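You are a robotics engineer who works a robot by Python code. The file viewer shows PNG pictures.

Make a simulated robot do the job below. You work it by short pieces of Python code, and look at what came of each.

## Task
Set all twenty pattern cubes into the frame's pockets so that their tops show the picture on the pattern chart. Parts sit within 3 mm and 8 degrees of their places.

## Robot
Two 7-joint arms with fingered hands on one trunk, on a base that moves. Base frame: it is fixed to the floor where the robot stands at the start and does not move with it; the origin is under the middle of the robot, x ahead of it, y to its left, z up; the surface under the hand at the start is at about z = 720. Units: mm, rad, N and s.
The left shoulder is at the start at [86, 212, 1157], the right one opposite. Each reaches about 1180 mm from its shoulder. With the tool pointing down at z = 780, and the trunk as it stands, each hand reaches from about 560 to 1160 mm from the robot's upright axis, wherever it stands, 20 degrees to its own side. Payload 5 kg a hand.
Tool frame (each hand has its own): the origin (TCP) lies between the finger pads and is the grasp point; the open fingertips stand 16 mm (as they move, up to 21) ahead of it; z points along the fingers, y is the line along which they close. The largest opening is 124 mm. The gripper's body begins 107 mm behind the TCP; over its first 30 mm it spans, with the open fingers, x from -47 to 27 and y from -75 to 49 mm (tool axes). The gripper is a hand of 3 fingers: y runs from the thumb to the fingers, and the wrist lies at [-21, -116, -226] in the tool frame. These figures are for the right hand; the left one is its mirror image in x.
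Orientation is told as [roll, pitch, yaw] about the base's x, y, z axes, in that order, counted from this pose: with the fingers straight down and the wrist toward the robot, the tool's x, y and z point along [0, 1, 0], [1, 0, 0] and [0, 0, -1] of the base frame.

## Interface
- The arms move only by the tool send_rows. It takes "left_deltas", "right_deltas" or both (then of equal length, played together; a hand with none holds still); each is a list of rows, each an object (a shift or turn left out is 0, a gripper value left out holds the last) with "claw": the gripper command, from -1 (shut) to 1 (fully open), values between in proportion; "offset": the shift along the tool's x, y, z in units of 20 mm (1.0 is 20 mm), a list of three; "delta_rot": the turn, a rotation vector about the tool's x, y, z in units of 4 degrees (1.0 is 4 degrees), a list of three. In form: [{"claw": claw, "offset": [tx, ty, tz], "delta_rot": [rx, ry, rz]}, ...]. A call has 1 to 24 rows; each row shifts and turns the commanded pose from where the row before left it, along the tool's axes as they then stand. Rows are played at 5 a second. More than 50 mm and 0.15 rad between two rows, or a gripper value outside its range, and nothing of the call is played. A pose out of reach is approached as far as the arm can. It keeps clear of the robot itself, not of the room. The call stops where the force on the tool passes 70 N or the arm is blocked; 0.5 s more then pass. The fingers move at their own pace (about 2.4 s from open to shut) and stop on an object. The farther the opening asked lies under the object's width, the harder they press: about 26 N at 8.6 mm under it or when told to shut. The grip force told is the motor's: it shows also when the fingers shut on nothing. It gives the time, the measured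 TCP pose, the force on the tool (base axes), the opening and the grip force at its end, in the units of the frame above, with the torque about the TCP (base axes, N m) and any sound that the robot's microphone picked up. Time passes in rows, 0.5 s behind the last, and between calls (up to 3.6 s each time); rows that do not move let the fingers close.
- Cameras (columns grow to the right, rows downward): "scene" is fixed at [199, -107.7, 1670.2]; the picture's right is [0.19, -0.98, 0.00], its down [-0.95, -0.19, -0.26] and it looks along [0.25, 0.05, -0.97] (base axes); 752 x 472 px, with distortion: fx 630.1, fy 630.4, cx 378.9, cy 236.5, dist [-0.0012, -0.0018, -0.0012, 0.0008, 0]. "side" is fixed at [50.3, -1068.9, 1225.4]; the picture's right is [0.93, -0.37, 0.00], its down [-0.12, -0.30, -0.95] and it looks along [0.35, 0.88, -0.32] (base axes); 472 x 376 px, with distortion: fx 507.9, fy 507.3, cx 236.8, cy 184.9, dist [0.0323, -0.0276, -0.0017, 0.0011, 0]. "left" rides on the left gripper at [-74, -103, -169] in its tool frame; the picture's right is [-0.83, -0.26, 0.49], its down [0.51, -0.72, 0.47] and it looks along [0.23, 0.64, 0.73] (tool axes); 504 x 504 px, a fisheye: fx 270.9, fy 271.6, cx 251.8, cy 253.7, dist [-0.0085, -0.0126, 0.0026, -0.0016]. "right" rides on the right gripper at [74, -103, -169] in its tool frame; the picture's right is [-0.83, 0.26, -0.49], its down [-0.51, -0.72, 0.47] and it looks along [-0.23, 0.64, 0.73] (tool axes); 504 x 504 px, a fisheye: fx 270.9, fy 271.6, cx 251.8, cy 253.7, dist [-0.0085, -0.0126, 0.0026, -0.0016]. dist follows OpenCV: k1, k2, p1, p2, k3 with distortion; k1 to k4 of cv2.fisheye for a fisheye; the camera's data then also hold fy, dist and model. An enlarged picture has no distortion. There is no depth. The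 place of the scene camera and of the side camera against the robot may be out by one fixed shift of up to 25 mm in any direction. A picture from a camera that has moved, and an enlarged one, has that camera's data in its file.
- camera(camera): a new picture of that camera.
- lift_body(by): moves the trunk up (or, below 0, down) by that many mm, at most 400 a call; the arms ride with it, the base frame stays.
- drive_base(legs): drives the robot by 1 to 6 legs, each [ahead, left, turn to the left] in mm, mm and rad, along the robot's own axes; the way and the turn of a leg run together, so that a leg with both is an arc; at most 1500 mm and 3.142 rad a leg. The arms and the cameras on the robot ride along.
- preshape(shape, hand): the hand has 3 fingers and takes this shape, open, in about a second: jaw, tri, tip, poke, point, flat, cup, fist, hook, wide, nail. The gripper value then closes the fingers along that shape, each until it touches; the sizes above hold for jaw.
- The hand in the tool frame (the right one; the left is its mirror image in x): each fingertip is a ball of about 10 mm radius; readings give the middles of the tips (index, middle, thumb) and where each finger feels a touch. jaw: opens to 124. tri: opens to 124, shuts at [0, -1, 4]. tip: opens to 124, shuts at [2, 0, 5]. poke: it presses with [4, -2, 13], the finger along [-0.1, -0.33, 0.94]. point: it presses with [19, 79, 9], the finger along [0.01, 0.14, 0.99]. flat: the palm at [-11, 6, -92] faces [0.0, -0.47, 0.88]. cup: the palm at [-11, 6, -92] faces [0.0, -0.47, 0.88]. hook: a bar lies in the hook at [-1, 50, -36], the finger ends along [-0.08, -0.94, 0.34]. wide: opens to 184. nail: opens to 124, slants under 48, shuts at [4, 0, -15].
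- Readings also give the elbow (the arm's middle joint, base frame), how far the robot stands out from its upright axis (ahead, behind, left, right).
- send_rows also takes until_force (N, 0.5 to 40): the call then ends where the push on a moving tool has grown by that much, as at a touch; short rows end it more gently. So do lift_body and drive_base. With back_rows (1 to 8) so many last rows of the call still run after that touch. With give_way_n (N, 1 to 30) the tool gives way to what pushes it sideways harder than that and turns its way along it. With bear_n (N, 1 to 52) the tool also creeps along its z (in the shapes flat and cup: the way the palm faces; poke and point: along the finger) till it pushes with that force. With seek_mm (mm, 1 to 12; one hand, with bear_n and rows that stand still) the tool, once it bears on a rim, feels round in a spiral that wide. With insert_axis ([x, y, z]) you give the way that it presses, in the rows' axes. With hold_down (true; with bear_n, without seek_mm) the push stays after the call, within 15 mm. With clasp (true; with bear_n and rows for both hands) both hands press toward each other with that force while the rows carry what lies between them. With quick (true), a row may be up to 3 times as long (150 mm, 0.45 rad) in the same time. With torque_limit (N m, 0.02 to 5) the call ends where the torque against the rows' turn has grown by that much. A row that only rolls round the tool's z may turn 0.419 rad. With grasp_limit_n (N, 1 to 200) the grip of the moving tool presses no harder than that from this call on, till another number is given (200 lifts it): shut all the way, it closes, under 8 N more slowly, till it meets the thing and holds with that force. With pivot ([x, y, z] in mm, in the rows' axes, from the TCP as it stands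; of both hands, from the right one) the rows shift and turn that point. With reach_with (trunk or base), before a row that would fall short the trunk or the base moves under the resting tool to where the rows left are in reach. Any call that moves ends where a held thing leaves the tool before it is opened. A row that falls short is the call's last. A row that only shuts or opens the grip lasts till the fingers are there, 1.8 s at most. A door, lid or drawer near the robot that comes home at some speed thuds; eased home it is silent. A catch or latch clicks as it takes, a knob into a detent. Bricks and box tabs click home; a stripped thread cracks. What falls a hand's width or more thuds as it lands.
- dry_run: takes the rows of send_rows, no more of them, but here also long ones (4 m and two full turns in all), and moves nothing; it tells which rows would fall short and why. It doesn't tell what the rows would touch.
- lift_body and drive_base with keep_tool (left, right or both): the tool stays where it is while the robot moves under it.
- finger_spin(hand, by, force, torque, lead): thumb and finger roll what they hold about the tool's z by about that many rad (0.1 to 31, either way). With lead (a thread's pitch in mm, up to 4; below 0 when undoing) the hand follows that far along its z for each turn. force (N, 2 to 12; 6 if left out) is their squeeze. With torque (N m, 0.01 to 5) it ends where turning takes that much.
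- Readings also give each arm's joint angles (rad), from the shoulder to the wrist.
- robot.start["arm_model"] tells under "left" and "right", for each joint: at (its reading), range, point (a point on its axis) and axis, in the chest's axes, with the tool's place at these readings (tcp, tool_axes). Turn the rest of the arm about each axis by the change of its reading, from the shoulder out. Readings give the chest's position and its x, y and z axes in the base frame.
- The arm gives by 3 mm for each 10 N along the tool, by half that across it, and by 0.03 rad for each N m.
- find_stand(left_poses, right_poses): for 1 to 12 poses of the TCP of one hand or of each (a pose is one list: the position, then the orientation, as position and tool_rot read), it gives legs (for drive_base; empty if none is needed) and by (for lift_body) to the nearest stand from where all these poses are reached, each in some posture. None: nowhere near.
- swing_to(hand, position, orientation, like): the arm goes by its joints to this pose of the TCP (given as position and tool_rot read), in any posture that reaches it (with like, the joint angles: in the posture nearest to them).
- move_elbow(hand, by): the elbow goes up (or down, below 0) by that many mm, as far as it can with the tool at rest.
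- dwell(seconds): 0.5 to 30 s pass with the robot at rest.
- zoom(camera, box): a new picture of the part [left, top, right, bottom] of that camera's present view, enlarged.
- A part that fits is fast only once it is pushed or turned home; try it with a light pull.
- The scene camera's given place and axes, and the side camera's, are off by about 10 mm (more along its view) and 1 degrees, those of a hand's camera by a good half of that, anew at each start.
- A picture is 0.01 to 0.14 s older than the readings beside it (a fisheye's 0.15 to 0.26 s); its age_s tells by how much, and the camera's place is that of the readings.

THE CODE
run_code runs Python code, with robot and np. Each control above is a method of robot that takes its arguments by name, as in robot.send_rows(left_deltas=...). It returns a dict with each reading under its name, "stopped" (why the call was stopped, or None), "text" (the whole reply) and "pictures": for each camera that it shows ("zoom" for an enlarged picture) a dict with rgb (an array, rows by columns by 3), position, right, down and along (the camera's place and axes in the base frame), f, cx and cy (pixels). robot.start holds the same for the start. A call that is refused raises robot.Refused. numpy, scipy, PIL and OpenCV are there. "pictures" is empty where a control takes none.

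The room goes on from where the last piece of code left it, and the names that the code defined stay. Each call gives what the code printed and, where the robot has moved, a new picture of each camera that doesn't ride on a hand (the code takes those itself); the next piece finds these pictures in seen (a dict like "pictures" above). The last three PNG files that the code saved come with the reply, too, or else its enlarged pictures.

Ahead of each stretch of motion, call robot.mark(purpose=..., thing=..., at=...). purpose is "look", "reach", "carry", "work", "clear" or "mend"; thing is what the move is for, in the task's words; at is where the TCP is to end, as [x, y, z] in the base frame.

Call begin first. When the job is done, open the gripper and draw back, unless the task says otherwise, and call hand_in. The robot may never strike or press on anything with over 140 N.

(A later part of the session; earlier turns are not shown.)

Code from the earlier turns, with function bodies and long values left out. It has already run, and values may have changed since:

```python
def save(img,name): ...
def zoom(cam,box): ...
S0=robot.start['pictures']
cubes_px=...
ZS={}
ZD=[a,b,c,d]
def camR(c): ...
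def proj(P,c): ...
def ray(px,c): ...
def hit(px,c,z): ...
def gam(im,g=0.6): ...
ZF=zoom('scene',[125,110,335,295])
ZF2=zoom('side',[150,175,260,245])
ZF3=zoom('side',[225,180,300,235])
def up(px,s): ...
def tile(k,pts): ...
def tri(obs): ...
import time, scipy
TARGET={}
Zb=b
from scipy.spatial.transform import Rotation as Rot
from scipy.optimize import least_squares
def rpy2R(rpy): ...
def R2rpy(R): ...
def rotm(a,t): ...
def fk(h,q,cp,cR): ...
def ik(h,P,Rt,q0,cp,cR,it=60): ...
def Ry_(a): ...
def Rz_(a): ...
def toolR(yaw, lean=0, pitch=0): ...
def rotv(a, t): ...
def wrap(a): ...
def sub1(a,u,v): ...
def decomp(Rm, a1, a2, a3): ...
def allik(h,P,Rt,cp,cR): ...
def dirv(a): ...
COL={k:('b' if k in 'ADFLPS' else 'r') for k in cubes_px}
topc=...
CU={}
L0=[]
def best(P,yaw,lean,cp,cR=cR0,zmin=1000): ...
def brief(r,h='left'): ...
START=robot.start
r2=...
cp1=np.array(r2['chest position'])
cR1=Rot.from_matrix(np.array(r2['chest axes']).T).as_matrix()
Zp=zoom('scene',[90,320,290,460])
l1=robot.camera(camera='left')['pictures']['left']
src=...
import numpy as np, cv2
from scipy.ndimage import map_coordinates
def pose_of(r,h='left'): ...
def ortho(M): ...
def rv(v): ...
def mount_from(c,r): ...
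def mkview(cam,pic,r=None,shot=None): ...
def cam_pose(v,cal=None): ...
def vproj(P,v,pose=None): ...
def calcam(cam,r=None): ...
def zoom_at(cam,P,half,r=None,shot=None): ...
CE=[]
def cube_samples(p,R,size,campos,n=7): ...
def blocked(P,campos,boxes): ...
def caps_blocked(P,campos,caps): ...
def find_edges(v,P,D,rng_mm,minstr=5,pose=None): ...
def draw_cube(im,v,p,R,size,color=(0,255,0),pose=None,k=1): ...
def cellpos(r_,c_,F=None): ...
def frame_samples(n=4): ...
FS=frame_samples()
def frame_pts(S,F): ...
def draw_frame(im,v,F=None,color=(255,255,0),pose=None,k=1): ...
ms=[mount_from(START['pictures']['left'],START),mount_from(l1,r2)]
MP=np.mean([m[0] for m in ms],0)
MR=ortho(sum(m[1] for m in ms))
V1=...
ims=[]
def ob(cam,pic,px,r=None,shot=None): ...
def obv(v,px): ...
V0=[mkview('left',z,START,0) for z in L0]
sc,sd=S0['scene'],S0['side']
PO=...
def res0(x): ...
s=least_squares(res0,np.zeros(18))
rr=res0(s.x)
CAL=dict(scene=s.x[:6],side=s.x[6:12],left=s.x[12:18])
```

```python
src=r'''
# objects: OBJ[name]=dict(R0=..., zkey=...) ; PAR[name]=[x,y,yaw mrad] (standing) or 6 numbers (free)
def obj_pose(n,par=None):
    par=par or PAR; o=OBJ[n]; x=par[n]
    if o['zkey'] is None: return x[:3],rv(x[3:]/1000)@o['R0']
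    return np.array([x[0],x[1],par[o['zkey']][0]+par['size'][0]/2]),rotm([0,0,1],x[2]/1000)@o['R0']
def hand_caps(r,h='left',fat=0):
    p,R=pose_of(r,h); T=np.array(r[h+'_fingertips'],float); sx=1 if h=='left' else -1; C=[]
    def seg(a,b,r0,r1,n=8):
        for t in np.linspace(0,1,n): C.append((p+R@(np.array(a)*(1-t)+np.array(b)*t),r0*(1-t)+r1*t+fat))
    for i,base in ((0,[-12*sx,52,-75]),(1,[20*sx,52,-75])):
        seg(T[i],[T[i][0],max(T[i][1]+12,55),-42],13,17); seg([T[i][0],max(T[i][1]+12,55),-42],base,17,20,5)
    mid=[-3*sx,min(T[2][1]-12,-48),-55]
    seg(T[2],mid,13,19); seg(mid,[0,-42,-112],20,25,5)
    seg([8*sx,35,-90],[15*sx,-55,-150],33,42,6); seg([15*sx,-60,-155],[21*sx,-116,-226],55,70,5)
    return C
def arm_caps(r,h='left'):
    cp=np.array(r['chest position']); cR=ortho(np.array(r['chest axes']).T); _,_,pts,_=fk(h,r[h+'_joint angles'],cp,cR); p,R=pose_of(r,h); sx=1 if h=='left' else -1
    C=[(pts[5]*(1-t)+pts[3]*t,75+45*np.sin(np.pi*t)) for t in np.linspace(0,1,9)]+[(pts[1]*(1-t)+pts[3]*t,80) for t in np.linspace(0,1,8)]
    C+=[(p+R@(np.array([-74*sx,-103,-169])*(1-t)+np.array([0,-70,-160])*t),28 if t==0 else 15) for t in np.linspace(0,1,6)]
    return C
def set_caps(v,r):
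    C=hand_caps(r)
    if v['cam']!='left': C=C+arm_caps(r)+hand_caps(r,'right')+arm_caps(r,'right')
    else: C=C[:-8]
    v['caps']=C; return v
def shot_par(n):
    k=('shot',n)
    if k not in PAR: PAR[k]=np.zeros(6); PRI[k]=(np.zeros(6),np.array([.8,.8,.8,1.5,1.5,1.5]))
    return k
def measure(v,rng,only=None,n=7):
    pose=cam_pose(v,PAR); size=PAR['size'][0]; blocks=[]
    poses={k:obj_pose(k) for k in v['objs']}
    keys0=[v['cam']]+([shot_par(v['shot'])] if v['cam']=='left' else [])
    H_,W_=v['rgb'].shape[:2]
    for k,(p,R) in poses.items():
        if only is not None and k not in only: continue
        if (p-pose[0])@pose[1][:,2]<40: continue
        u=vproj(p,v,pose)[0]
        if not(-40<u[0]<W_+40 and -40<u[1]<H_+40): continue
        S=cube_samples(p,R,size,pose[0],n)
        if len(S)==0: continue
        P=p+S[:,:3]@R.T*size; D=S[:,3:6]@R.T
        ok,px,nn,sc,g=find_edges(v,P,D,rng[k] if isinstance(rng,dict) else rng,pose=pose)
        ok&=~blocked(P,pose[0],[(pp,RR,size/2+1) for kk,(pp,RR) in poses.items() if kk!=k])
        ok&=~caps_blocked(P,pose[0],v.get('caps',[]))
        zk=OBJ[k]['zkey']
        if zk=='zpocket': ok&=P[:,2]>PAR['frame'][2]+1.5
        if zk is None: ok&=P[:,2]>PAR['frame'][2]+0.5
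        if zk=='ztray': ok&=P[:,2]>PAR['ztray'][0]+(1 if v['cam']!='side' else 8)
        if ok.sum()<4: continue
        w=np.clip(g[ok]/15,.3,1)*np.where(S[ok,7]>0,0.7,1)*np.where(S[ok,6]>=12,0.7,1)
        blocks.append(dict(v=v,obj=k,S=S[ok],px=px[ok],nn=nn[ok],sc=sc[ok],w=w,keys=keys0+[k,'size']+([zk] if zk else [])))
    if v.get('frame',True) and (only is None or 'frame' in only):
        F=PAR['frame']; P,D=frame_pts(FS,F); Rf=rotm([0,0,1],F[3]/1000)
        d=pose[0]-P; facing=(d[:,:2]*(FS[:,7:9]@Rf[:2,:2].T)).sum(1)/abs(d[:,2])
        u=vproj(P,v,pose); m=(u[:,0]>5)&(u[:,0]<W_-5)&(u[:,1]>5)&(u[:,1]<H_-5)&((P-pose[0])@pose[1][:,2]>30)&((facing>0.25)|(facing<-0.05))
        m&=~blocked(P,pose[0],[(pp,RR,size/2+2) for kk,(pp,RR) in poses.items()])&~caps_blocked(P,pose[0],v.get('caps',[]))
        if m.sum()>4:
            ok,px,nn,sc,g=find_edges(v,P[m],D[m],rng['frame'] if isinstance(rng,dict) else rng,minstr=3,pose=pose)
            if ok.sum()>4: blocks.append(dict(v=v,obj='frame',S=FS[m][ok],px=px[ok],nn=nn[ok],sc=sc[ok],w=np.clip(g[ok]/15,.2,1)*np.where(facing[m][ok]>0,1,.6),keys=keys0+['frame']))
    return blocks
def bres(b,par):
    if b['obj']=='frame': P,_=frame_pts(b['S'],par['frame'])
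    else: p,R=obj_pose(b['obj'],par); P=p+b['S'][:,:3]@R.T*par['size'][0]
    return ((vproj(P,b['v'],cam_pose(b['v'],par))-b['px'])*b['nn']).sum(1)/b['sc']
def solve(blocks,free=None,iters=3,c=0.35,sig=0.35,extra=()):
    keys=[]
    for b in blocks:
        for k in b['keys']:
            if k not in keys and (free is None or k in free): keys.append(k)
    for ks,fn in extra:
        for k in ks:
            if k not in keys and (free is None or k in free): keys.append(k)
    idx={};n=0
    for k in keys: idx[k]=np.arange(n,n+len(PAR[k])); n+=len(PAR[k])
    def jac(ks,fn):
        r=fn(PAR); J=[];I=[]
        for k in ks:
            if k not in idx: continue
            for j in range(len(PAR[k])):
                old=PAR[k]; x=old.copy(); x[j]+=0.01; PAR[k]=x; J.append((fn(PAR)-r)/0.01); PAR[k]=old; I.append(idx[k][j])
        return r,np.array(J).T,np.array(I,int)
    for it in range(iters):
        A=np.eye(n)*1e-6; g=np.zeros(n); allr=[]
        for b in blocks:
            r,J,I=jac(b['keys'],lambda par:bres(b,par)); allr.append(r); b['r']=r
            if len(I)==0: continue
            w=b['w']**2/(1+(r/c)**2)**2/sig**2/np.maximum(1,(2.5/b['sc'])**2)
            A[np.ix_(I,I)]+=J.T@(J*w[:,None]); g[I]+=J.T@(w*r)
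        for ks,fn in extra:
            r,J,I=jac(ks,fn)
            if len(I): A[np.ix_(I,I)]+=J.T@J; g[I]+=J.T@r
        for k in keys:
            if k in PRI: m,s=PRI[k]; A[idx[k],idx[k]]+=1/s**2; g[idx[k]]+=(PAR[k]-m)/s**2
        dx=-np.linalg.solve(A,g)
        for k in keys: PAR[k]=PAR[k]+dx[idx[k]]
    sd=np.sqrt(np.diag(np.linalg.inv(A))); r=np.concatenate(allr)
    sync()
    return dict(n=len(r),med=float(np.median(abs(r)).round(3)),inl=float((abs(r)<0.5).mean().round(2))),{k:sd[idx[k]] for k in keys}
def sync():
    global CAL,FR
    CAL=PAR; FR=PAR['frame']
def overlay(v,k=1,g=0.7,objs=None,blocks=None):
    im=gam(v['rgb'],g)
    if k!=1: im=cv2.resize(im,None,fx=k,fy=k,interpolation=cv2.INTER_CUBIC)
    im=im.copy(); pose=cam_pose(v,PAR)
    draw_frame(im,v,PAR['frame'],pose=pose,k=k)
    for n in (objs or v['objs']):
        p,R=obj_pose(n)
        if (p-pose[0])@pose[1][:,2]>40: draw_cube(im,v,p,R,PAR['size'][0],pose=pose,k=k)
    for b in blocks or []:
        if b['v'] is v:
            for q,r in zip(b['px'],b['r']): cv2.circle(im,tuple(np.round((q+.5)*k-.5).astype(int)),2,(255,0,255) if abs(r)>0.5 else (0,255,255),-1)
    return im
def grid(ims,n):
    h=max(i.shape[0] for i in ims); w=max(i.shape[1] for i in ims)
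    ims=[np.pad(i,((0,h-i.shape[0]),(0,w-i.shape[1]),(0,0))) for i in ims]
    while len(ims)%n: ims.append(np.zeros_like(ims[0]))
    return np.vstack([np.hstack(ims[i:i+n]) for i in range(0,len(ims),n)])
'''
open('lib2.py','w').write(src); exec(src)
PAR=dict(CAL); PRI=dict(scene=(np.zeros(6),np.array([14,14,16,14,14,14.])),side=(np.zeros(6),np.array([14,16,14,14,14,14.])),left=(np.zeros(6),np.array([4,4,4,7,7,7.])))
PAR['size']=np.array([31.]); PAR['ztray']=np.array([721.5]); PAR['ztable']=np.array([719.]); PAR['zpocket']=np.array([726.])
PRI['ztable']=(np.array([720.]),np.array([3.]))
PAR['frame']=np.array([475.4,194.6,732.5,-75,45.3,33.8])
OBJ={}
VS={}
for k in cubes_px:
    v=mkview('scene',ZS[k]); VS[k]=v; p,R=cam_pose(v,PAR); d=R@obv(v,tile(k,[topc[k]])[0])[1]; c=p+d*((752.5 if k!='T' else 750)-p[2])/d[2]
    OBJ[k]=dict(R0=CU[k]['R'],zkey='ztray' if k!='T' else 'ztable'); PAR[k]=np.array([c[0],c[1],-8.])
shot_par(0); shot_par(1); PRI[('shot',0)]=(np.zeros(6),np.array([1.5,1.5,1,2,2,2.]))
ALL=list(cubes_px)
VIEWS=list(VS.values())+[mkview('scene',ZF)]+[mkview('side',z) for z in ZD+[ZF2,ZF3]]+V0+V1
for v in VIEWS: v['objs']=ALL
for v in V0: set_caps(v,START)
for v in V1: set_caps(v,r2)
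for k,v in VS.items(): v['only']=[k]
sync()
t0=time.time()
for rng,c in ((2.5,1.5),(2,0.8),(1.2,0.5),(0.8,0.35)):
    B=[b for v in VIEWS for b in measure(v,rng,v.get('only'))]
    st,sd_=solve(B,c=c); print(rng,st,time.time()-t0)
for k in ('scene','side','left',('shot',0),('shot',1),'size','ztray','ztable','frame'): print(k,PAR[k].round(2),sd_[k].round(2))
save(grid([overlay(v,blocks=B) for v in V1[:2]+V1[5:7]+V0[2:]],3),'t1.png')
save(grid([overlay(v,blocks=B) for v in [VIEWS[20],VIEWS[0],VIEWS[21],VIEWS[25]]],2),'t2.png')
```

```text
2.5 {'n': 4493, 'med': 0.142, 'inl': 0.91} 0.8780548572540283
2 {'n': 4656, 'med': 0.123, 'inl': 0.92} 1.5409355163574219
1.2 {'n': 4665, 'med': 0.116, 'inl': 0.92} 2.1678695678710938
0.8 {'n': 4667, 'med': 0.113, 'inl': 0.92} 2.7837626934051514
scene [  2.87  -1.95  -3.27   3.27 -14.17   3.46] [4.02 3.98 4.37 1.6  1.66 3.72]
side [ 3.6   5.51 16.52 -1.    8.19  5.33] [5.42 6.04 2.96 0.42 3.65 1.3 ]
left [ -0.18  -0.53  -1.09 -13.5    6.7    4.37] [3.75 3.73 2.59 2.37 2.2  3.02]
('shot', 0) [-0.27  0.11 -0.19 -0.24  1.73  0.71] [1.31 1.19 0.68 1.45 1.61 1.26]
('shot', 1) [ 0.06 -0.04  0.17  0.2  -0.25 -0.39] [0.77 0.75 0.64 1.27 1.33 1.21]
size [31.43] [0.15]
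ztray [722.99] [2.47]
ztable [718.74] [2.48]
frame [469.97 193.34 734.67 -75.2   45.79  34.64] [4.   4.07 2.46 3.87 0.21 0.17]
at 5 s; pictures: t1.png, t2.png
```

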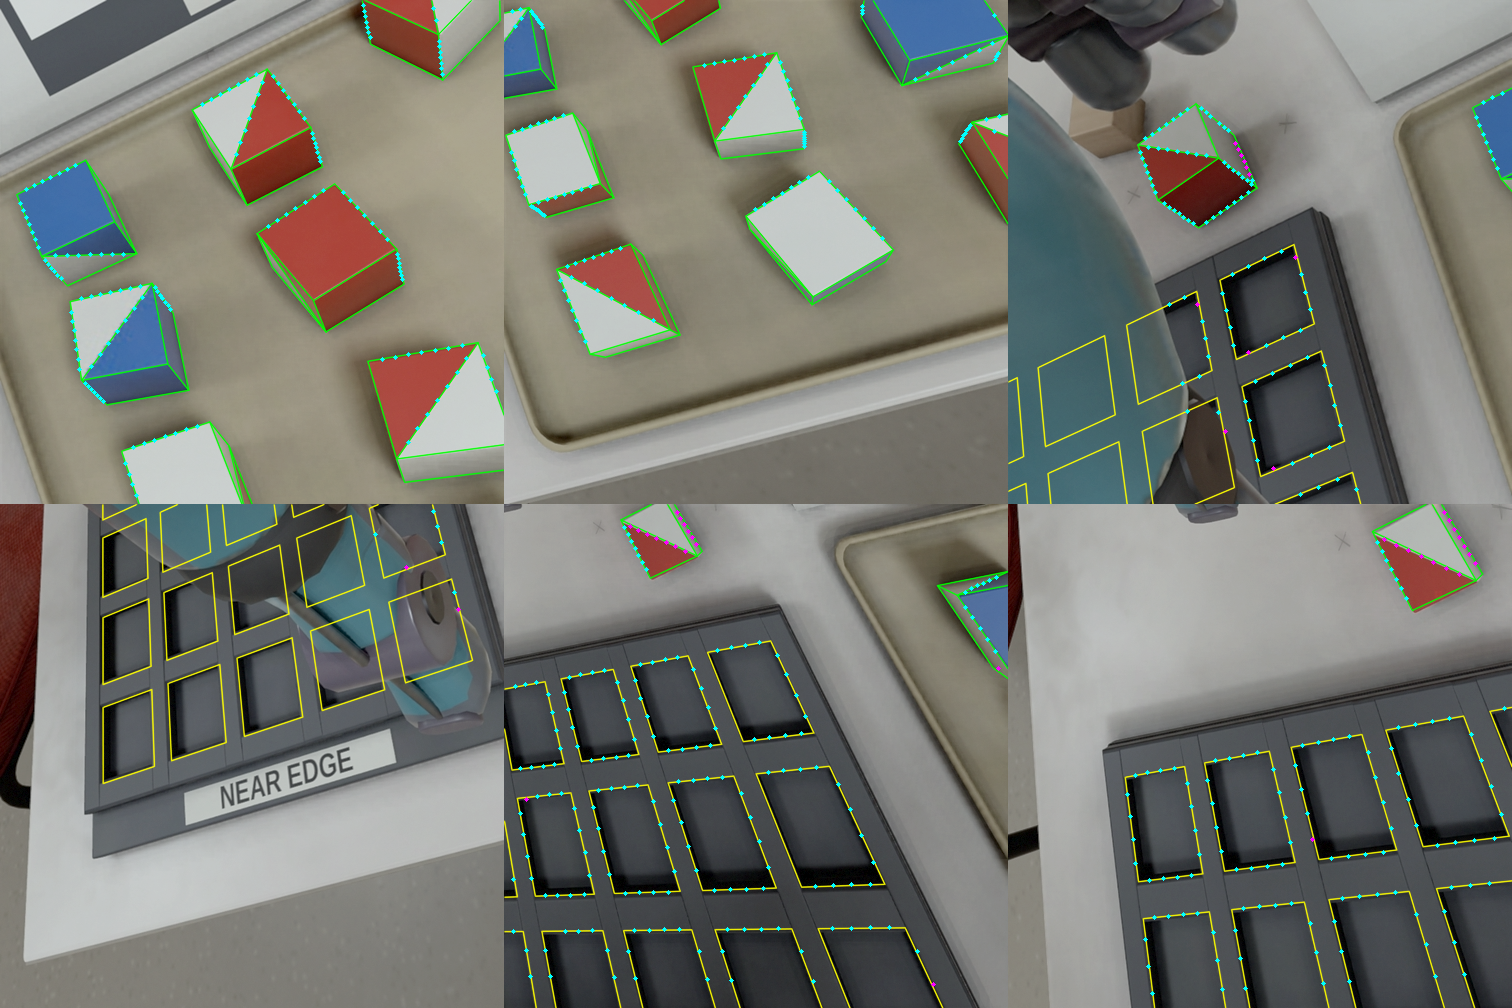

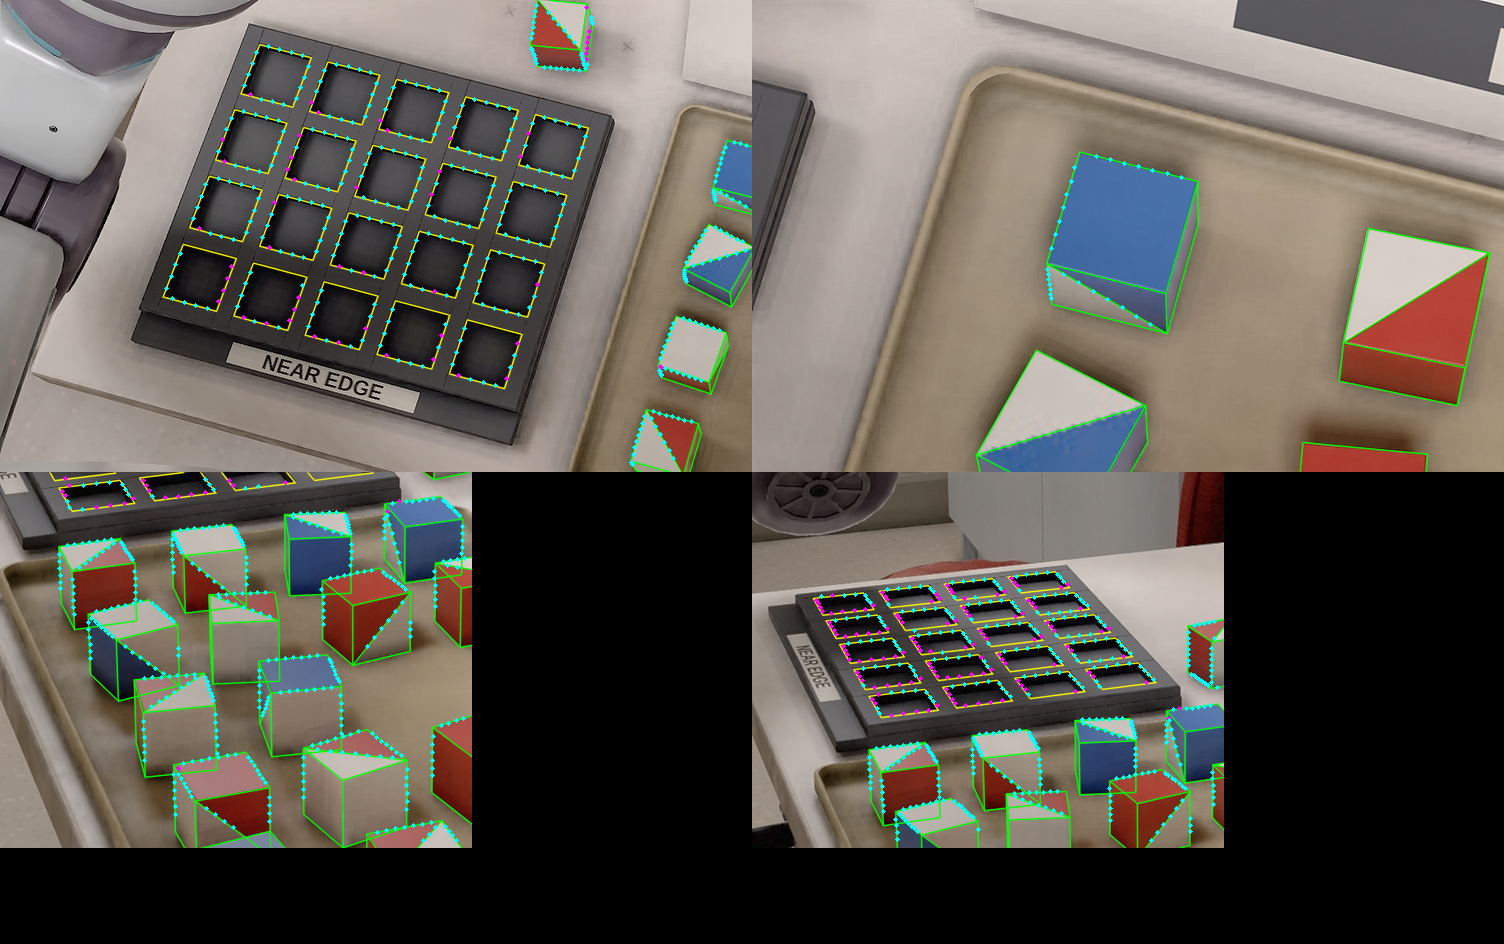

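```python
import itertools, random
SZ=31.4
PANEL=np.array([[226,221,813],[163,198,867],[77,167,756],[141,192,702.]])
PP=np.array([PANEL[0]*(1-a)*(1-b)+PANEL[1]*a*(1-b)+PANEL[2]*a*b+PANEL[3]*(1-a)*b+np.array([-.3,.95,0])*t for a in np.linspace(0,1,6) for b in np.linspace(0,1,6) for t in (0,25)]+[[163,165,785],[200,120,700],[250,90,660]])
CH0=np.array([596,20,722.]); chn=np.cross(np.array([581-601.2,-317.8+43.2,0]),np.array([702.6-581,-329.3+317.8,205.5])); chn/=np.linalg.norm(chn); chn*=np.sign(chn[2]); print(chn)
def chart_d(P):
    P=np.atleast_2d(P); d=(P-np.array([601.2,-43.2,740.1]))@chn
    ey=np.maximum(0,np.maximum(P[:,1]-30,-405-P[:,1])); ez_=np.maximum(0,P[:,2]-995)
    return np.sqrt(np.maximum(d,0)**2+ey**2+ez_**2)
HB=np.array([[-74,-103,-169,30],[21,-116,-226,60],[21,-85,-185,50],[10,-40,-140,38],[5,10,-105,35],[0,50,-80,20],[22,52,-80,18],[22,65,-40,14],[-10,55,-40,14],[0,-50,-60,20],[0,-45,-100,24]],float)
def body_clear(P,Rt,El):
    H=np.array(P)+HB[:,:3]@Rt.T; W=H[1]; t=np.linspace(0,1,8)[:,None]
    C=np.vstack([H,W*(1-t)+El*t]); rad=np.r_[HB[:,3],60+22*np.sin(np.pi*t[:,0])]
    dp=(np.linalg.norm(C[:,None]-PP[None],axis=2).min(1)-rad).min()
    return dp,(chart_d(C)-rad).min()
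_pc={}
def posecost(P,yaw,lean):
    key=(tuple(np.round(P)),round(yaw),lean)
    if key in _pc: return _pc[key]
    Rt=toolR(yaw,lean); Q,El,mg=allik('left',np.array(P,float),Rt,cp1,cR1)
    k=(Q[:,1]<1.57)&(Q[:,5]<0)&(El[:,2]>980)
    if not k.any(): out=(1000,0,0,0)
    else:
        i=np.argmax(mg*k); dp,dc=body_clear(P,Rt,El[i]); m=mg[i]
        out=(40*max(0,0.4-m)+(100 if m<0.2 else 0)+0.5*max(0,50-dp)+(200 if dp<20 else 0)+0.5*max(0,25-dc)+(200 if dc<8 else 0),m,dp,dc)
    _pc[key]=out; return out
def ang(v): return np.degrees(np.arctan2(v[1],v[0]))
def w180(a): return (a+180)%360-180
CELLS=list(TARGET); CA=dict(TL=45,BL=135,BR=-135,TR=-45)
def options(k,cell):
    p,R=obj_pose(k); fy=np.degrees(FR[3]/1000); tt=CA[TARGET[cell][1]]+fy; out=[]
    Pt=cellpos(*cell)+[0,0,17]
    for y2 in (fy,fy-90,fy-180,fy+90):
        if abs(R[2,2])>.9:
            y1=w180(y2-(tt-ang(R[:,0]+R[:,1])))
            out.append((y1,0,y2,0))
        else:
            for s in (1,-1):
                y1=ang(s*R[:,1])
                for l1 in (-45,45):
                    Rn=toolR(y2,-l1)@toolR(y1,l1).T@R
                    assert abs(Rn[2,2])>.99
                    if abs(w180(ang(Rn[:,0]+Rn[:,1])-tt))<5: out.append((y1,l1,y2,-l1))
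    res=[]
    for y1,l1,y2,l2 in out:
        if not(-140<y1<50 and -140<y2<50): continue
        c=posecost(p+[0,0,7],y1,l1)[0]+posecost(Pt,y2,l2)[0]
        if c<150: res.append((y1,l1,y2,l2,c))
    return res
def boxdist(Pts,p,R,h): return np.linalg.norm(np.maximum(abs((Pts-p)@R)-h,0),axis=1)
def finger_pts(c,yaw,lean,gap):
    Rt=toolR(yaw,lean); g=c-Rt[:,2]*7.5
    return np.array([g+Rt@np.array([0,s*(gap/2+10+0.25*t),-t]) for s in (-1,1) for t in (0,10,20,30,40)])
OPT={}
for k in ALL:
    for cell in CELLS:
        if TARGET[cell][0]==COL[k]:
            L=[]
            for o in options(k,cell):
                F=finger_pts(obj_pose(k)[0],o[0],o[1],44); blk={j:boxdist(F,*obj_pose(j),SZ/2).min()-10 for j in ALL if j!=k}
                if k=='T': blk['wood']=np.linalg.norm(F[:,:2]-hit([287,88],calcam('scene'),745)[0][:2],axis=1).min()-28
                blk={j:d for j,d in blk.items() if d<8}
                ax=0 if abs(o[2])<45 else 1; nb=[(cell[0]+s*(ax==0),cell[1]+s*(ax==1)) for s in (-1,1)]
                L.append(o+(blk,nb))
            if L: OPT[(k,cell)]=L
for k in ALL: print(k,obj_pose(k)[0].round(1),sum(len(v) for kk,v in OPT.items() if kk[0]==k),sorted({(round(o[0]),o[1],tuple((j,round(d)) for j,d in o[5].items())) for kk,v in OPT.items() if kk[0]==k for o in v}))
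```

```text
[-0.857  0.063  0.511]
A [531.3 -24.8 738.7] 3 [(-94, -45, ())]
B [ 525.3 -102.2  738.7] 14 [(-92, 0, ()), (-2, 0, (('G', -3),))]
C [ 537.3 -180.9  738.7] 14 [(-70, 0, ()), (20, 0, ())]
D [ 513.4 -256.9  738.7] 2 [(-89, -45, ())]
E [ 507.4 -334.1  738.7] 14 [(-108, 0, ()), (-18, 0, (('I', -3),))]
F [473.9 -20.4 738.7] 6 [(-107, 0, ()), (-17, 0, (('A', -2), ('J', -2)))]
G [467.9 -97.8 738.7] 13 [(5, -45, (('B', -5), ('K', 7))), (5, 45, (('B', 0), ('K', -2)))]
H [ 456.  -252.4  738.7] 14 [(-81, 0, ()), (9, 0, (('D', -2), ('M', -4)))]
I [ 449.9 -329.7  738.7] 10 [(-14, -45, (('E', -2), ('N', -6))), (-14, 45, (('E', -4), ('N', 0)))]
J [416.3 -15.9 738.7] 11 [(-8, -45, (('F', -4), ('O', -4))), (-8, 45, (('F', -2), ('O', -2)))]
K [405.2 -97.  738.7] 14 [(-108, 0, ()), (-18, 0, (('G', 5), ('P', -6)))]
L [ 404.4 -170.8  738.7] 5 [(-101, -45, ()), (-101, 45, ())]
M [ 398.5 -248.   738.7] 14 [(-81, 0, ()), (9, 0, (('H', -4), ('R', -1)))]
N [ 392.5 -325.2  738.7] 14 [(-94, 0, ()), (-4, 0, (('I', -3), ('S', 3)))]
O [358.9 -11.5 738.7] 14 [(-94, 0, ()), (-4, 0, (('J', -2),))]
P [352.8 -88.9 738.7] 2 [(7, -45, (('K', -10),))]
Q [ 346.9 -166.3  738.7] 14 [(-101, 0, ()), (-11, 0, (('L', -3),))]
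R [ 340.8 -243.6  738.7] 5 [(-3, -45, (('M', -1),))]
S [ 329.  -308.4  738.7] 6 [(-87, 0, (('R', 5),)), (3, 0, (('N', 5),))]
T [605.7 108.3 734.5] 7 [(5, 0, (('wood', 7),))]
at 5 s; pictures: none, as the robot has not moved
```

```python
_pc={}
def posecost(P,yaw,lean):
    key=(tuple(np.round(P)),round(yaw),lean)
    if key in _pc: return _pc[key]
    Rt=toolR(yaw,lean); Q,El,mg=allik('left',np.array(P,float),Rt,cp1,cR1)
    k=np.where((Q[:,1]<1.57)&(Q[:,5]<0)&(El[:,2]>980))[0]; out=(1000,0,0,0,0)
    for i in k[::2]:
        dp,dc=body_clear(P,Rt,El[i]); m=mg[i]
        c=40*max(0,0.4-m)+(100 if m<0.15 else 0)+0.5*max(0,50-dp)+(200 if dp<20 else 0)+0.5*max(0,25-dc)+(200 if dc<8 else 0)+abs(El[i,2]-1100)/100
        if c<out[0]: out=(c,m,dp,dc,El[i,2])
    _pc[key]=out; return out
def build_opts(cubes,cells):
    OPT={}
    for k in cubes:
        for cell in cells:
            if TARGET[cell][0]==COL[k]:
                L=[]
                for o in options(k,cell):
                    F=finger_pts(obj_pose(k)[0],o[0],o[1],44); blk={j:boxdist(F,*obj_pose(j),SZ/2).min()-10 for j in cubes if j!=k}
                    blk={j:d for j,d in blk.items() if d<8}
                    ax=0 if abs(o[2])<45 else 1; nb=[(cell[0]+s*(ax==0),cell[1]+s*(ax==1)) for s in (-1,1)]
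                    L.append(o+(blk,nb))
                if L: OPT[(k,cell)]=L
    return OPT
OPT=build_opts(ALL,CELLS)
for k in 'ADGIJLPR':
    p=obj_pose(k)[0]+[0,0,7]
    print(k,{(round(o[0]),o[1]):np.round(posecost(p,o[0],o[1]),2).tolist() for kk,v in OPT.items() if kk[0]==k for o in v})
for y,l_ in ((-4,45),(-4,-45),(-94,45),(-94,-45),(-4,0),(-94,0)):
    print(y,l_); print(np.array([[posecost(cellpos(r_,c_)+[0,0,17],y,l_)[0] for c_ in range(5)] for r_ in range(4)]).round(0))
def plan_cost(seq,filled0=(),prev0=(0,0),detail=False):
    left={k for k,_ in seq}; filled=set(filled0); tot=0; prev=prev0; out=[]
    for n,(k,cell) in enumerate(seq):
        left.discard(k); bc=500; bo=None
        for o in OPT.get((k,cell),()):
            c=o[4]+sum((8-d)*3+(60 if d<3 else 0) for j,d in o[5].items() if j in left)
            nbad=sum(x in filled for x in o[6])
            if nbad: c+=30+(200 if o[1] else 0)
            c+=(abs(o[0]-o[2])*2+abs(o[0]-prev[0])*1.5+abs(o[1]-prev[1]))/90
            if not filled0 and n<3 and (o[1] or nbad): c+=30
            if c<bc: bc,bo=c,o+(nbad,)
        tot+=bc; filled.add(cell); out.append((k,cell,bo,bc))
        if bo: prev=(bo[2],bo[3])
    return out if detail else tot
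def anneal(seq,N=40000,T0=25,**kw):
    seq=list(seq); c=plan_cost(seq,**kw); best_=(c,list(seq)); n=len(seq)
    for it in range(N):
        T=T0*(0.3/T0)**(it/N); s=list(seq); i,j=random.sample(range(n),2); u=random.random()
        if u<0.4: x=s.pop(i); s.insert(j,x)
        elif COL[s[i][0]]!=COL[s[j][0]]: s[i],s[j]=s[j],s[i]
        elif u<0.7: s[i],s[j]=(s[i][0],s[j][1]),(s[j][0],s[i][1])
        else: s[i],s[j]=(s[j][0],s[i][1]),(s[i][0],s[j][1])
        c2=plan_cost(s,**kw)
        if c2<c or random.random()<np.exp((c-c2)/T):
            seq,c=s,c2
            if c<best_[0]: best_=(c,list(seq))
    return best_
init=list(zip([k for k in ALL if COL[k]=='r'],[c for c in CELLS if TARGET[c][0]=='r']))+list(zip([k for k in ALL if COL[k]=='b'],[c for c in CELLS if TARGET[c][0]=='b']))
t0=time.time(); RES=[]
while time.time()-t0<45: RES.append(anneal(init,60000,T0=40))
RES.sort(); print([round(r[0]) for r in RES])
for k,cell,o,c in plan_cost(RES[0][1],detail=True): print(k,cell,TARGET[cell],None if o is None else (np.round(o[:5]).tolist(),o[7]),round(c,1))
```

```text
A {(-94, -45): [0.07, 0.62, 106.91, 83.19, 1107.11]}
D {(-89, -45): [0.15, 0.56, 160.37, 78.81, 1114.73]}
G {(5, 45): [0.13, 0.6, 63.52, 57.2, 1087.14], (5, -45): [3.57, 0.33, 252.05, 58.97, 1165.5]}
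I {(-14, 45): [0.12, 0.49, 155.48, 45.5, 1112.15], (-14, -45): [8.57, 0.21, 205.94, 69.67, 1012.44]}
J {(-8, -45): [3.72, 0.32, 171.56, 114.72, 1161.33], (-8, 45): [0.17, 0.64, 51.52, 97.46, 1082.75]}
L {(-101, 45): [5.58, 0.39, 121.53, 16.45, 1019.35], (-101, -45): [0.06, 0.54, 80.35, 189.63, 1093.62]}
P {(7, -45): [6.46, 0.27, 247.46, 157.43, 1218.09], (7, 45): [20.0, 0.23, 24.09, 158.2, 1132.57]}
R {(-3, 45): [0.13, 0.42, 70.23, 151.04, 1087.27], (-3, -45): [9.3, 0.18, 300.62, 162.26, 1151.21]}
-4 45
[[1. 1. 0. 0. 0.]
 [0. 0. 0. 0. 0.]
 [0. 0. 0. 0. 0.]
 [0. 0. 0. 0. 0.]]
-4 -45
[[0. 0. 0. 0. 0.]
 [0. 0. 0. 0. 1.]
 [0. 0. 0. 1. 1.]
 [0. 0. 1. 3. 4.]]
-94 45
[[1000. 1000. 1000. 1000. 1000.]
 [1000. 1000. 1000. 1000.  114.]
 [1000.  114.   10.    7.    5.]
 [  10.    7.    6.    4.    2.]]
-94 -45
[[  0.   0.   0.   0.   0.]
 [  0.   0.   0.   0.   0.]
 [  0.   0.   0.   8.  15.]
 [  0.   0.   4. 226. 236.]]
-4 0
[[0. 0. 0. 0. 0.]
 [0. 0. 0. 0. 0.]
 [0. 0. 0. 0. 0.]
 [0. 0. 0. 0. 0.]]
-94 0
[[0. 0. 0. 0. 0.]
 [0. 0. 0. 0. 0.]
 [0. 0. 0. 0. 0.]
 [0. 0. 0. 0. 0.]]
[162, 163, 163, 165, 172, 180, 218, 218, 218, 219, 230, 256, 387, 391, 392, 392, 406]
M (3, 4) ('r', 'TL') ([-81.0, 0.0, -94.0, 0.0, 0.0], 0) 1.8
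N (2, 4) ('r', 'BL') ([-94.0, 0.0, -94.0, 0.0, 0.0], 0) 0.1
K (0, 2) ('r', 'TL') ([-108.0, 0.0, -94.0, 0.0, 0.0], 0) 0.5
A (2, 2) ('b', 'TL') ([-94.0, -45.0, -4.0, 45.0, 0.0], 0) 2.9
R (3, 0) ('r', 'TR') ([-3.0, 45.0, -4.0, -45.0, 0.0], 0) 0.4
T (0, 1) ('r', 'BL') ([5.0, 0.0, -4.0, 0.0, 0.0], 0) 1.0
B (3, 2) ('r', 'BR') ([-92.0, 0.0, -94.0, 0.0, 0.0], 0) 1.8
Q (0, 4) ('r', 'BL') ([-101.0, 0.0, -94.0, 0.0, 0.0], 0) 0.6
E (2, 0) ('r', 'BR') ([-108.0, 0.0, -94.0, 0.0, 0.0], 0) 1.0
L (1, 2) ('b', 'BL') ([-101.0, 45.0, -94.0, -45.0, 6.0], 0) 6.5
D (2, 1) ('b', 'TR') ([-89.0, -45.0, -4.0, 45.0, 0.0], 0) 2.4
G (0, 0) ('r', 'BR') ([5.0, 45.0, -4.0, -45.0, 0.0], 0) 0.6
P (2, 3) ('b', 'BR') ([7.0, -45.0, -4.0, 45.0, 7.0], 0) 7.0
I (1, 0) ('r', 'TR') ([-14.0, 45.0, -94.0, -45.0, 0.0], 0) 2.4
F (1, 1) ('b', 'BR') ([-107.0, 0.0, -94.0, 0.0, 0.0], 2) 31.2
O (3, 3) ('r', 'TR') ([-94.0, 0.0, -94.0, 0.0, 0.0], 2) 30.3
H (0, 3) ('r', 'BR') ([-81.0, 0.0, -4.0, 0.0, 0.0], 0) 2.1
J (1, 4) ('r', 'TL') ([-8.0, 45.0, -94.0, -45.0, 0.0], 0) 2.8
C (3, 1) ('r', 'TL') ([-70.0, 0.0, -94.0, 0.0, 5.0], 2) 36.3
S (1, 3) ('b', 'TL') ([-87.0, 0.0, -94.0, 0.0, 0.0], 2) 30.6
at 5 s; pictures: none, as the robot has not moved
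```

```python
src=r'''
def claw(gap): return float(np.clip(gap/62.-1,-1,1))
def rows_from(poses,p,R,gaps=None):
    rows=[]
    for i,(p2,R2) in enumerate(poses):
        d=dict(offset=(R.T@(p2-p)/20).round(5).tolist(),delta_rot=(Rot.from_matrix(R.T@R2).as_rotvec()/np.radians(4)).round(5).tolist())
        if gaps is not None and gaps[i] is not None: d['claw']=claw(gaps[i])
        rows.append(d); p,R=p2,R2
    return rows
def smooth(t): t=np.clip(t,0,1); return t*t*(3-2*t)
def timed(fn,vmax=46,wmax=0.14,acc=3,nmin=1,n=None):
    # fn(s)->(p,R), s in 0..1 ; evenly paced with soft ends
    s=np.linspace(0,1,241); PS=[fn(x) for x in s]
    d=np.array([max(np.linalg.norm(b[0]-a[0])/vmax,np.linalg.norm(Rot.from_matrix(a[1].T@b[1]).as_rotvec())/wmax) for a,b in zip(PS,PS[1:])])+1e-9
    c=np.r_[0,np.cumsum(d)]; N=nmin
    while True:
        i=np.arange(1,N+1); w=np.minimum(1,np.minimum(i,N+1-i)/acc)
        if (w.sum()>=c[-1] and n is None) or N==n: break
        N+=1
    return [fn(x) for x in np.interp(np.cumsum(w)/w.sum()*c[-1],c,s)]
def bez(P,s):
    P=[np.array(p,float) for p in P]
    while len(P)>1: P=[a*(1-s)+b*s for a,b in zip(P,P[1:])]
    return P[0]
def slerp(Ra,Rb,t): return Ra@rv(Rot.from_matrix(Ra.T@Rb).as_rotvec()*t)
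def line(p,R,p2,R2): return lambda s:(p+(p2-p)*s,slerp(R,R2,s))
'''
open('lib3.py','w').write(src); exec(src)
robot.mark(purpose='reach',thing='pattern cube, red and white',at=[405,-97,746])
r3=robot.preshape(shape='tip',hand='left'); print(r3['text']); LAST=r3
print(robot.dry_run(left_deltas=[dict(offset=[0,0,0])])['text'])
p,R=pose_of(r3); print(p+np.array(r3['left_fingertips'])@R.T)
l2=robot.camera(camera='left')['pictures']['left']; print(mount_from(l2,r3)[0],l2['position'])
a=zoom('scene',[240,90,400,290]); save(cv2.resize(gam(a['rgb'],0.7),None,fx=1.5,fy=1.5),'t1.png')
save(cv2.resize(gam(l2['rgb'],0.7),None,fx=2,fy=2,interpolation=cv2.INTER_CUBIC),'l.png')
```

```text
clock: 5.5
left_position: [412.8, 19.3, 941.1]
left_tool_rot: [0.0, 0.002, -0.001]
left_force: [0.8, -0.5, 0.2]
left_torque: [0.02, 0.02, -0.01]
left_finger_gap: 116.0
left_grasp_force: 0.1
left_shape: tip
left_fingertips: [[-1.1, 71.2, 2.7], [12.7, -3.7, -53.9], [0.0, -71.9, 2.1]]
left_joint angles: [1.927, 0.841, -1.306, 2.121, 0.897, -1.518, 1.22]
left_elbow: [130.8, 443.7, 1096.4]
right_position: [281.4, -484.3, 965.9]
right_tool_rot: [0.0, 0.001, 0.001]
right_force: [-0.8, -0.3, 0.6]
right_torque: [-0.01, -0.01, 0.01]
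right_finger_gap: 123.6
right_grasp_force: 0.1
right_shape: jaw
right_fingertips: [[8.9, 70.8, 4.4], [-16.2, 72.1, 5.3], [-0.3, -71.9, 1.5]]
right_joint angles: [0.548, 1.913, -0.072, 2.346, 1.189, -0.846, 1.028]
right_elbow: [-173.2, -764.3, 1315.5]
trunk travel left (down, up): [-352.0, 212.0]
robot x, y, heading: [-298.1, -100.2, 0.002]
stands out: [793.0, 284.0, 630.0, 758.0]
chest position: [-228.2, -101.6, 1169.3]
chest axes: [[0.8438, 0.0001, -0.5366], [-0.0002, 1.0, 0.0], [0.5366, 0.0001, 0.8438]]
every row is in reach
left fingertips at the last pose, as now bent (base frame): [[484.0, 19.0, 937.0], [409.0, 33.0, 995.0], [341.0, 20.0, 938.0]]
[[483.993  18.129 938.258]
 [409.221  32.004 995.007]
 [340.896  19.372 939.144]]
[ -73.503 -102.864 -168.495] [ 310.2  -54.1 1109.8]
at 6 s; pictures: scene, side, t1.png, l.png
```

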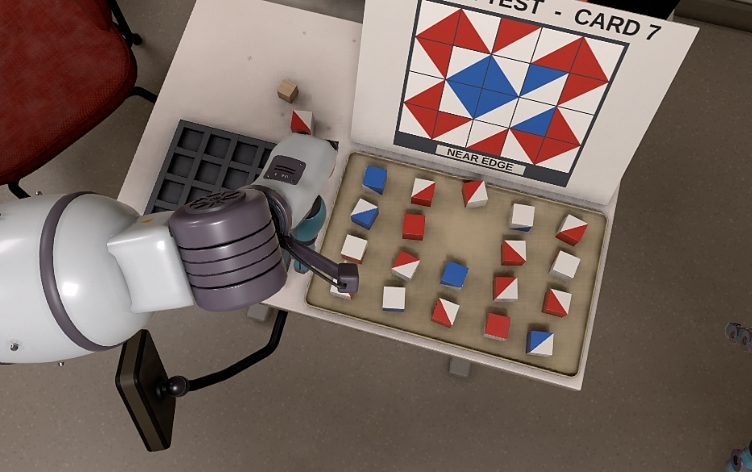

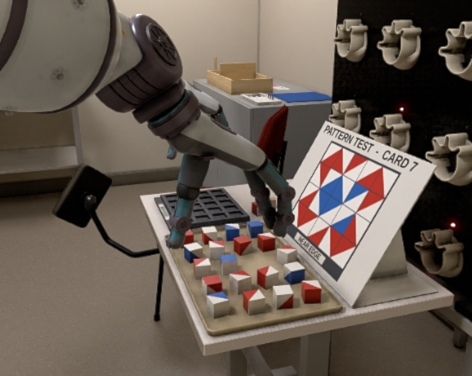

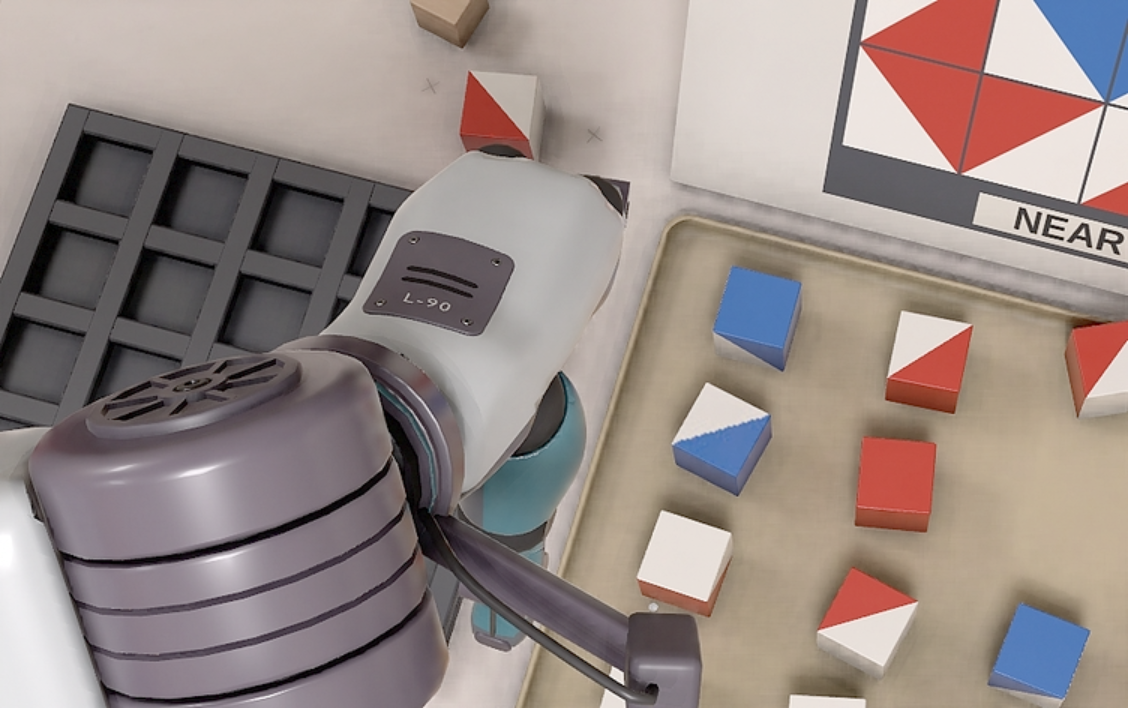

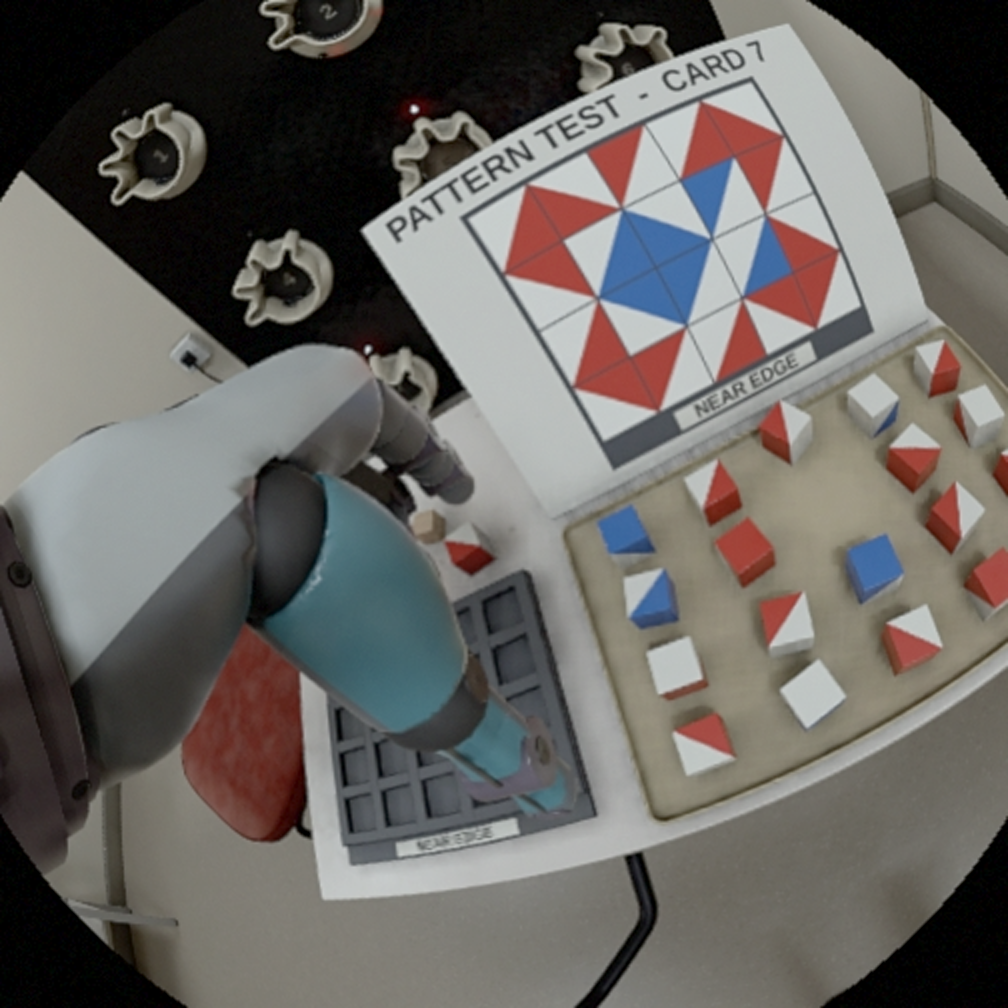

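```python
CMD=[np.array([412.8,20.2,940.]),rpy2R([0,0.002,-0.001])]
pK,RK=obj_pose('K'); yawK=[a for a in (w180(ang(RK[:,0])+90*i) for i in range(4)) if abs(a+108)<30][0]; print(yawK)
tgt=np.array([pK[0],pK[1],800.]); p0,Rr=CMD
fn=lambda s:(bez([p0,[tgt[0],tgt[1],900],tgt],s),toolR(yawK*smooth(s*1.0)*0.5+yawK*s*0.5) if s>0 else Rr)
fn=lambda s:(bez([p0,[tgt[0],tgt[1],900],tgt],s),slerp(Rr,toolR(yawK),s))
ps=timed(fn); n=len(ps); print(n)
rowsL=rows_from(ps,*CMD,gaps=[50]*n)
pr,Rr_=np.array([281.7,-483.6,965.9]),rpy2R([0,0.001,0.001])
rowsR=rows_from(timed(line(pr,Rr_,np.array([270,-620,1210.]),Rr_),n=n),pr,Rr_)
d=robot.dry_run(left_deltas=rowsL,right_deltas=rowsR); print(d['text'])
if d['text'].startswith('every row'):
    robot.mark(purpose='reach',thing='pattern cube, red and white',at=[405,-97,750])
    r=robot.send_rows(left_deltas=rowsL,right_deltas=rowsR); CMD=list(ps[-1]); LAST=r; print(r['text'])
    lf=robot.camera(camera='left')['pictures']['left']
    save(cv2.resize(gam(lf['rgb'],0.7),None,fx=2,fy=2,interpolation=cv2.INTER_CUBIC),'l.png')
```

```text
-107.56184845436076
16
every row is in reach
left fingertips at the last pose, as now bent (base frame): [[385.0, -165.0, 797.0], [420.0, -98.0, 856.0], [428.0, -29.0, 798.0]]
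right fingertips at the last pose, as now bent (base frame): [[339.0, -611.0, 1206.0], [341.0, -636.0, 1205.0], [197.0, -620.0, 1208.0]]
clock: 11.4
left_position: [406.8, -97.4, 800.9]
left_tool_rot: [0.002, -0.002, -1.876]
left_force: [0.6, -0.5, -0.6]
left_torque: [0.01, 0.03, 0.01]
left_finger_gap: 50.9
left_grasp_force: 0.2
left_shape: tip
left_fingertips: [[-1.1, 34.3, 5.2], [13.1, -4.1, -56.3], [0.6, -36.5, 2.5]]
left_joint angles: [1.778, 0.595, -1.335, 1.6, 1.808, -1.222, -0.998]
left_elbow: [179.2, 349.8, 1019.4]
right_position: [268.2, -618.4, 1210.9]
right_tool_rot: [0.0, 0.001, 0.001]
right_force: [0.4, -0.3, 0.5]
right_torque: [0.02, -0.01, 0.03]
right_finger_gap: 123.6
right_grasp_force: 0.0
right_shape: jaw
right_fingertips: [[8.9, 70.8, 4.4], [-16.2, 72.1, 5.3], [-0.3, -71.9, 1.5]]
right_joint angles: [1.018, 2.061, -0.162, 1.99, 1.908, -1.056, 0.337]
right_elbow: [-275.7, -736.5, 1371.5]
left joints allow a turn about the tool's z of: [2.269, -3.491]
right joints allow a turn about the tool's z of: [2.967, -2.967]
trunk travel left (down, up): [-352.0, 212.0]
robot x, y, heading: [-298.0, -100.2, 0.002]
stands out: [825.0, 284.0, 539.0, 726.0]
chest position: [-227.8, -101.5, 1168.8]
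chest axes: [[0.8434, 0.0002, -0.5372], [-0.0002, 1.0, 0.0], [0.5372, 0.0001, 0.8434]]
at 11 s; pictures: scene, side, l.png
```

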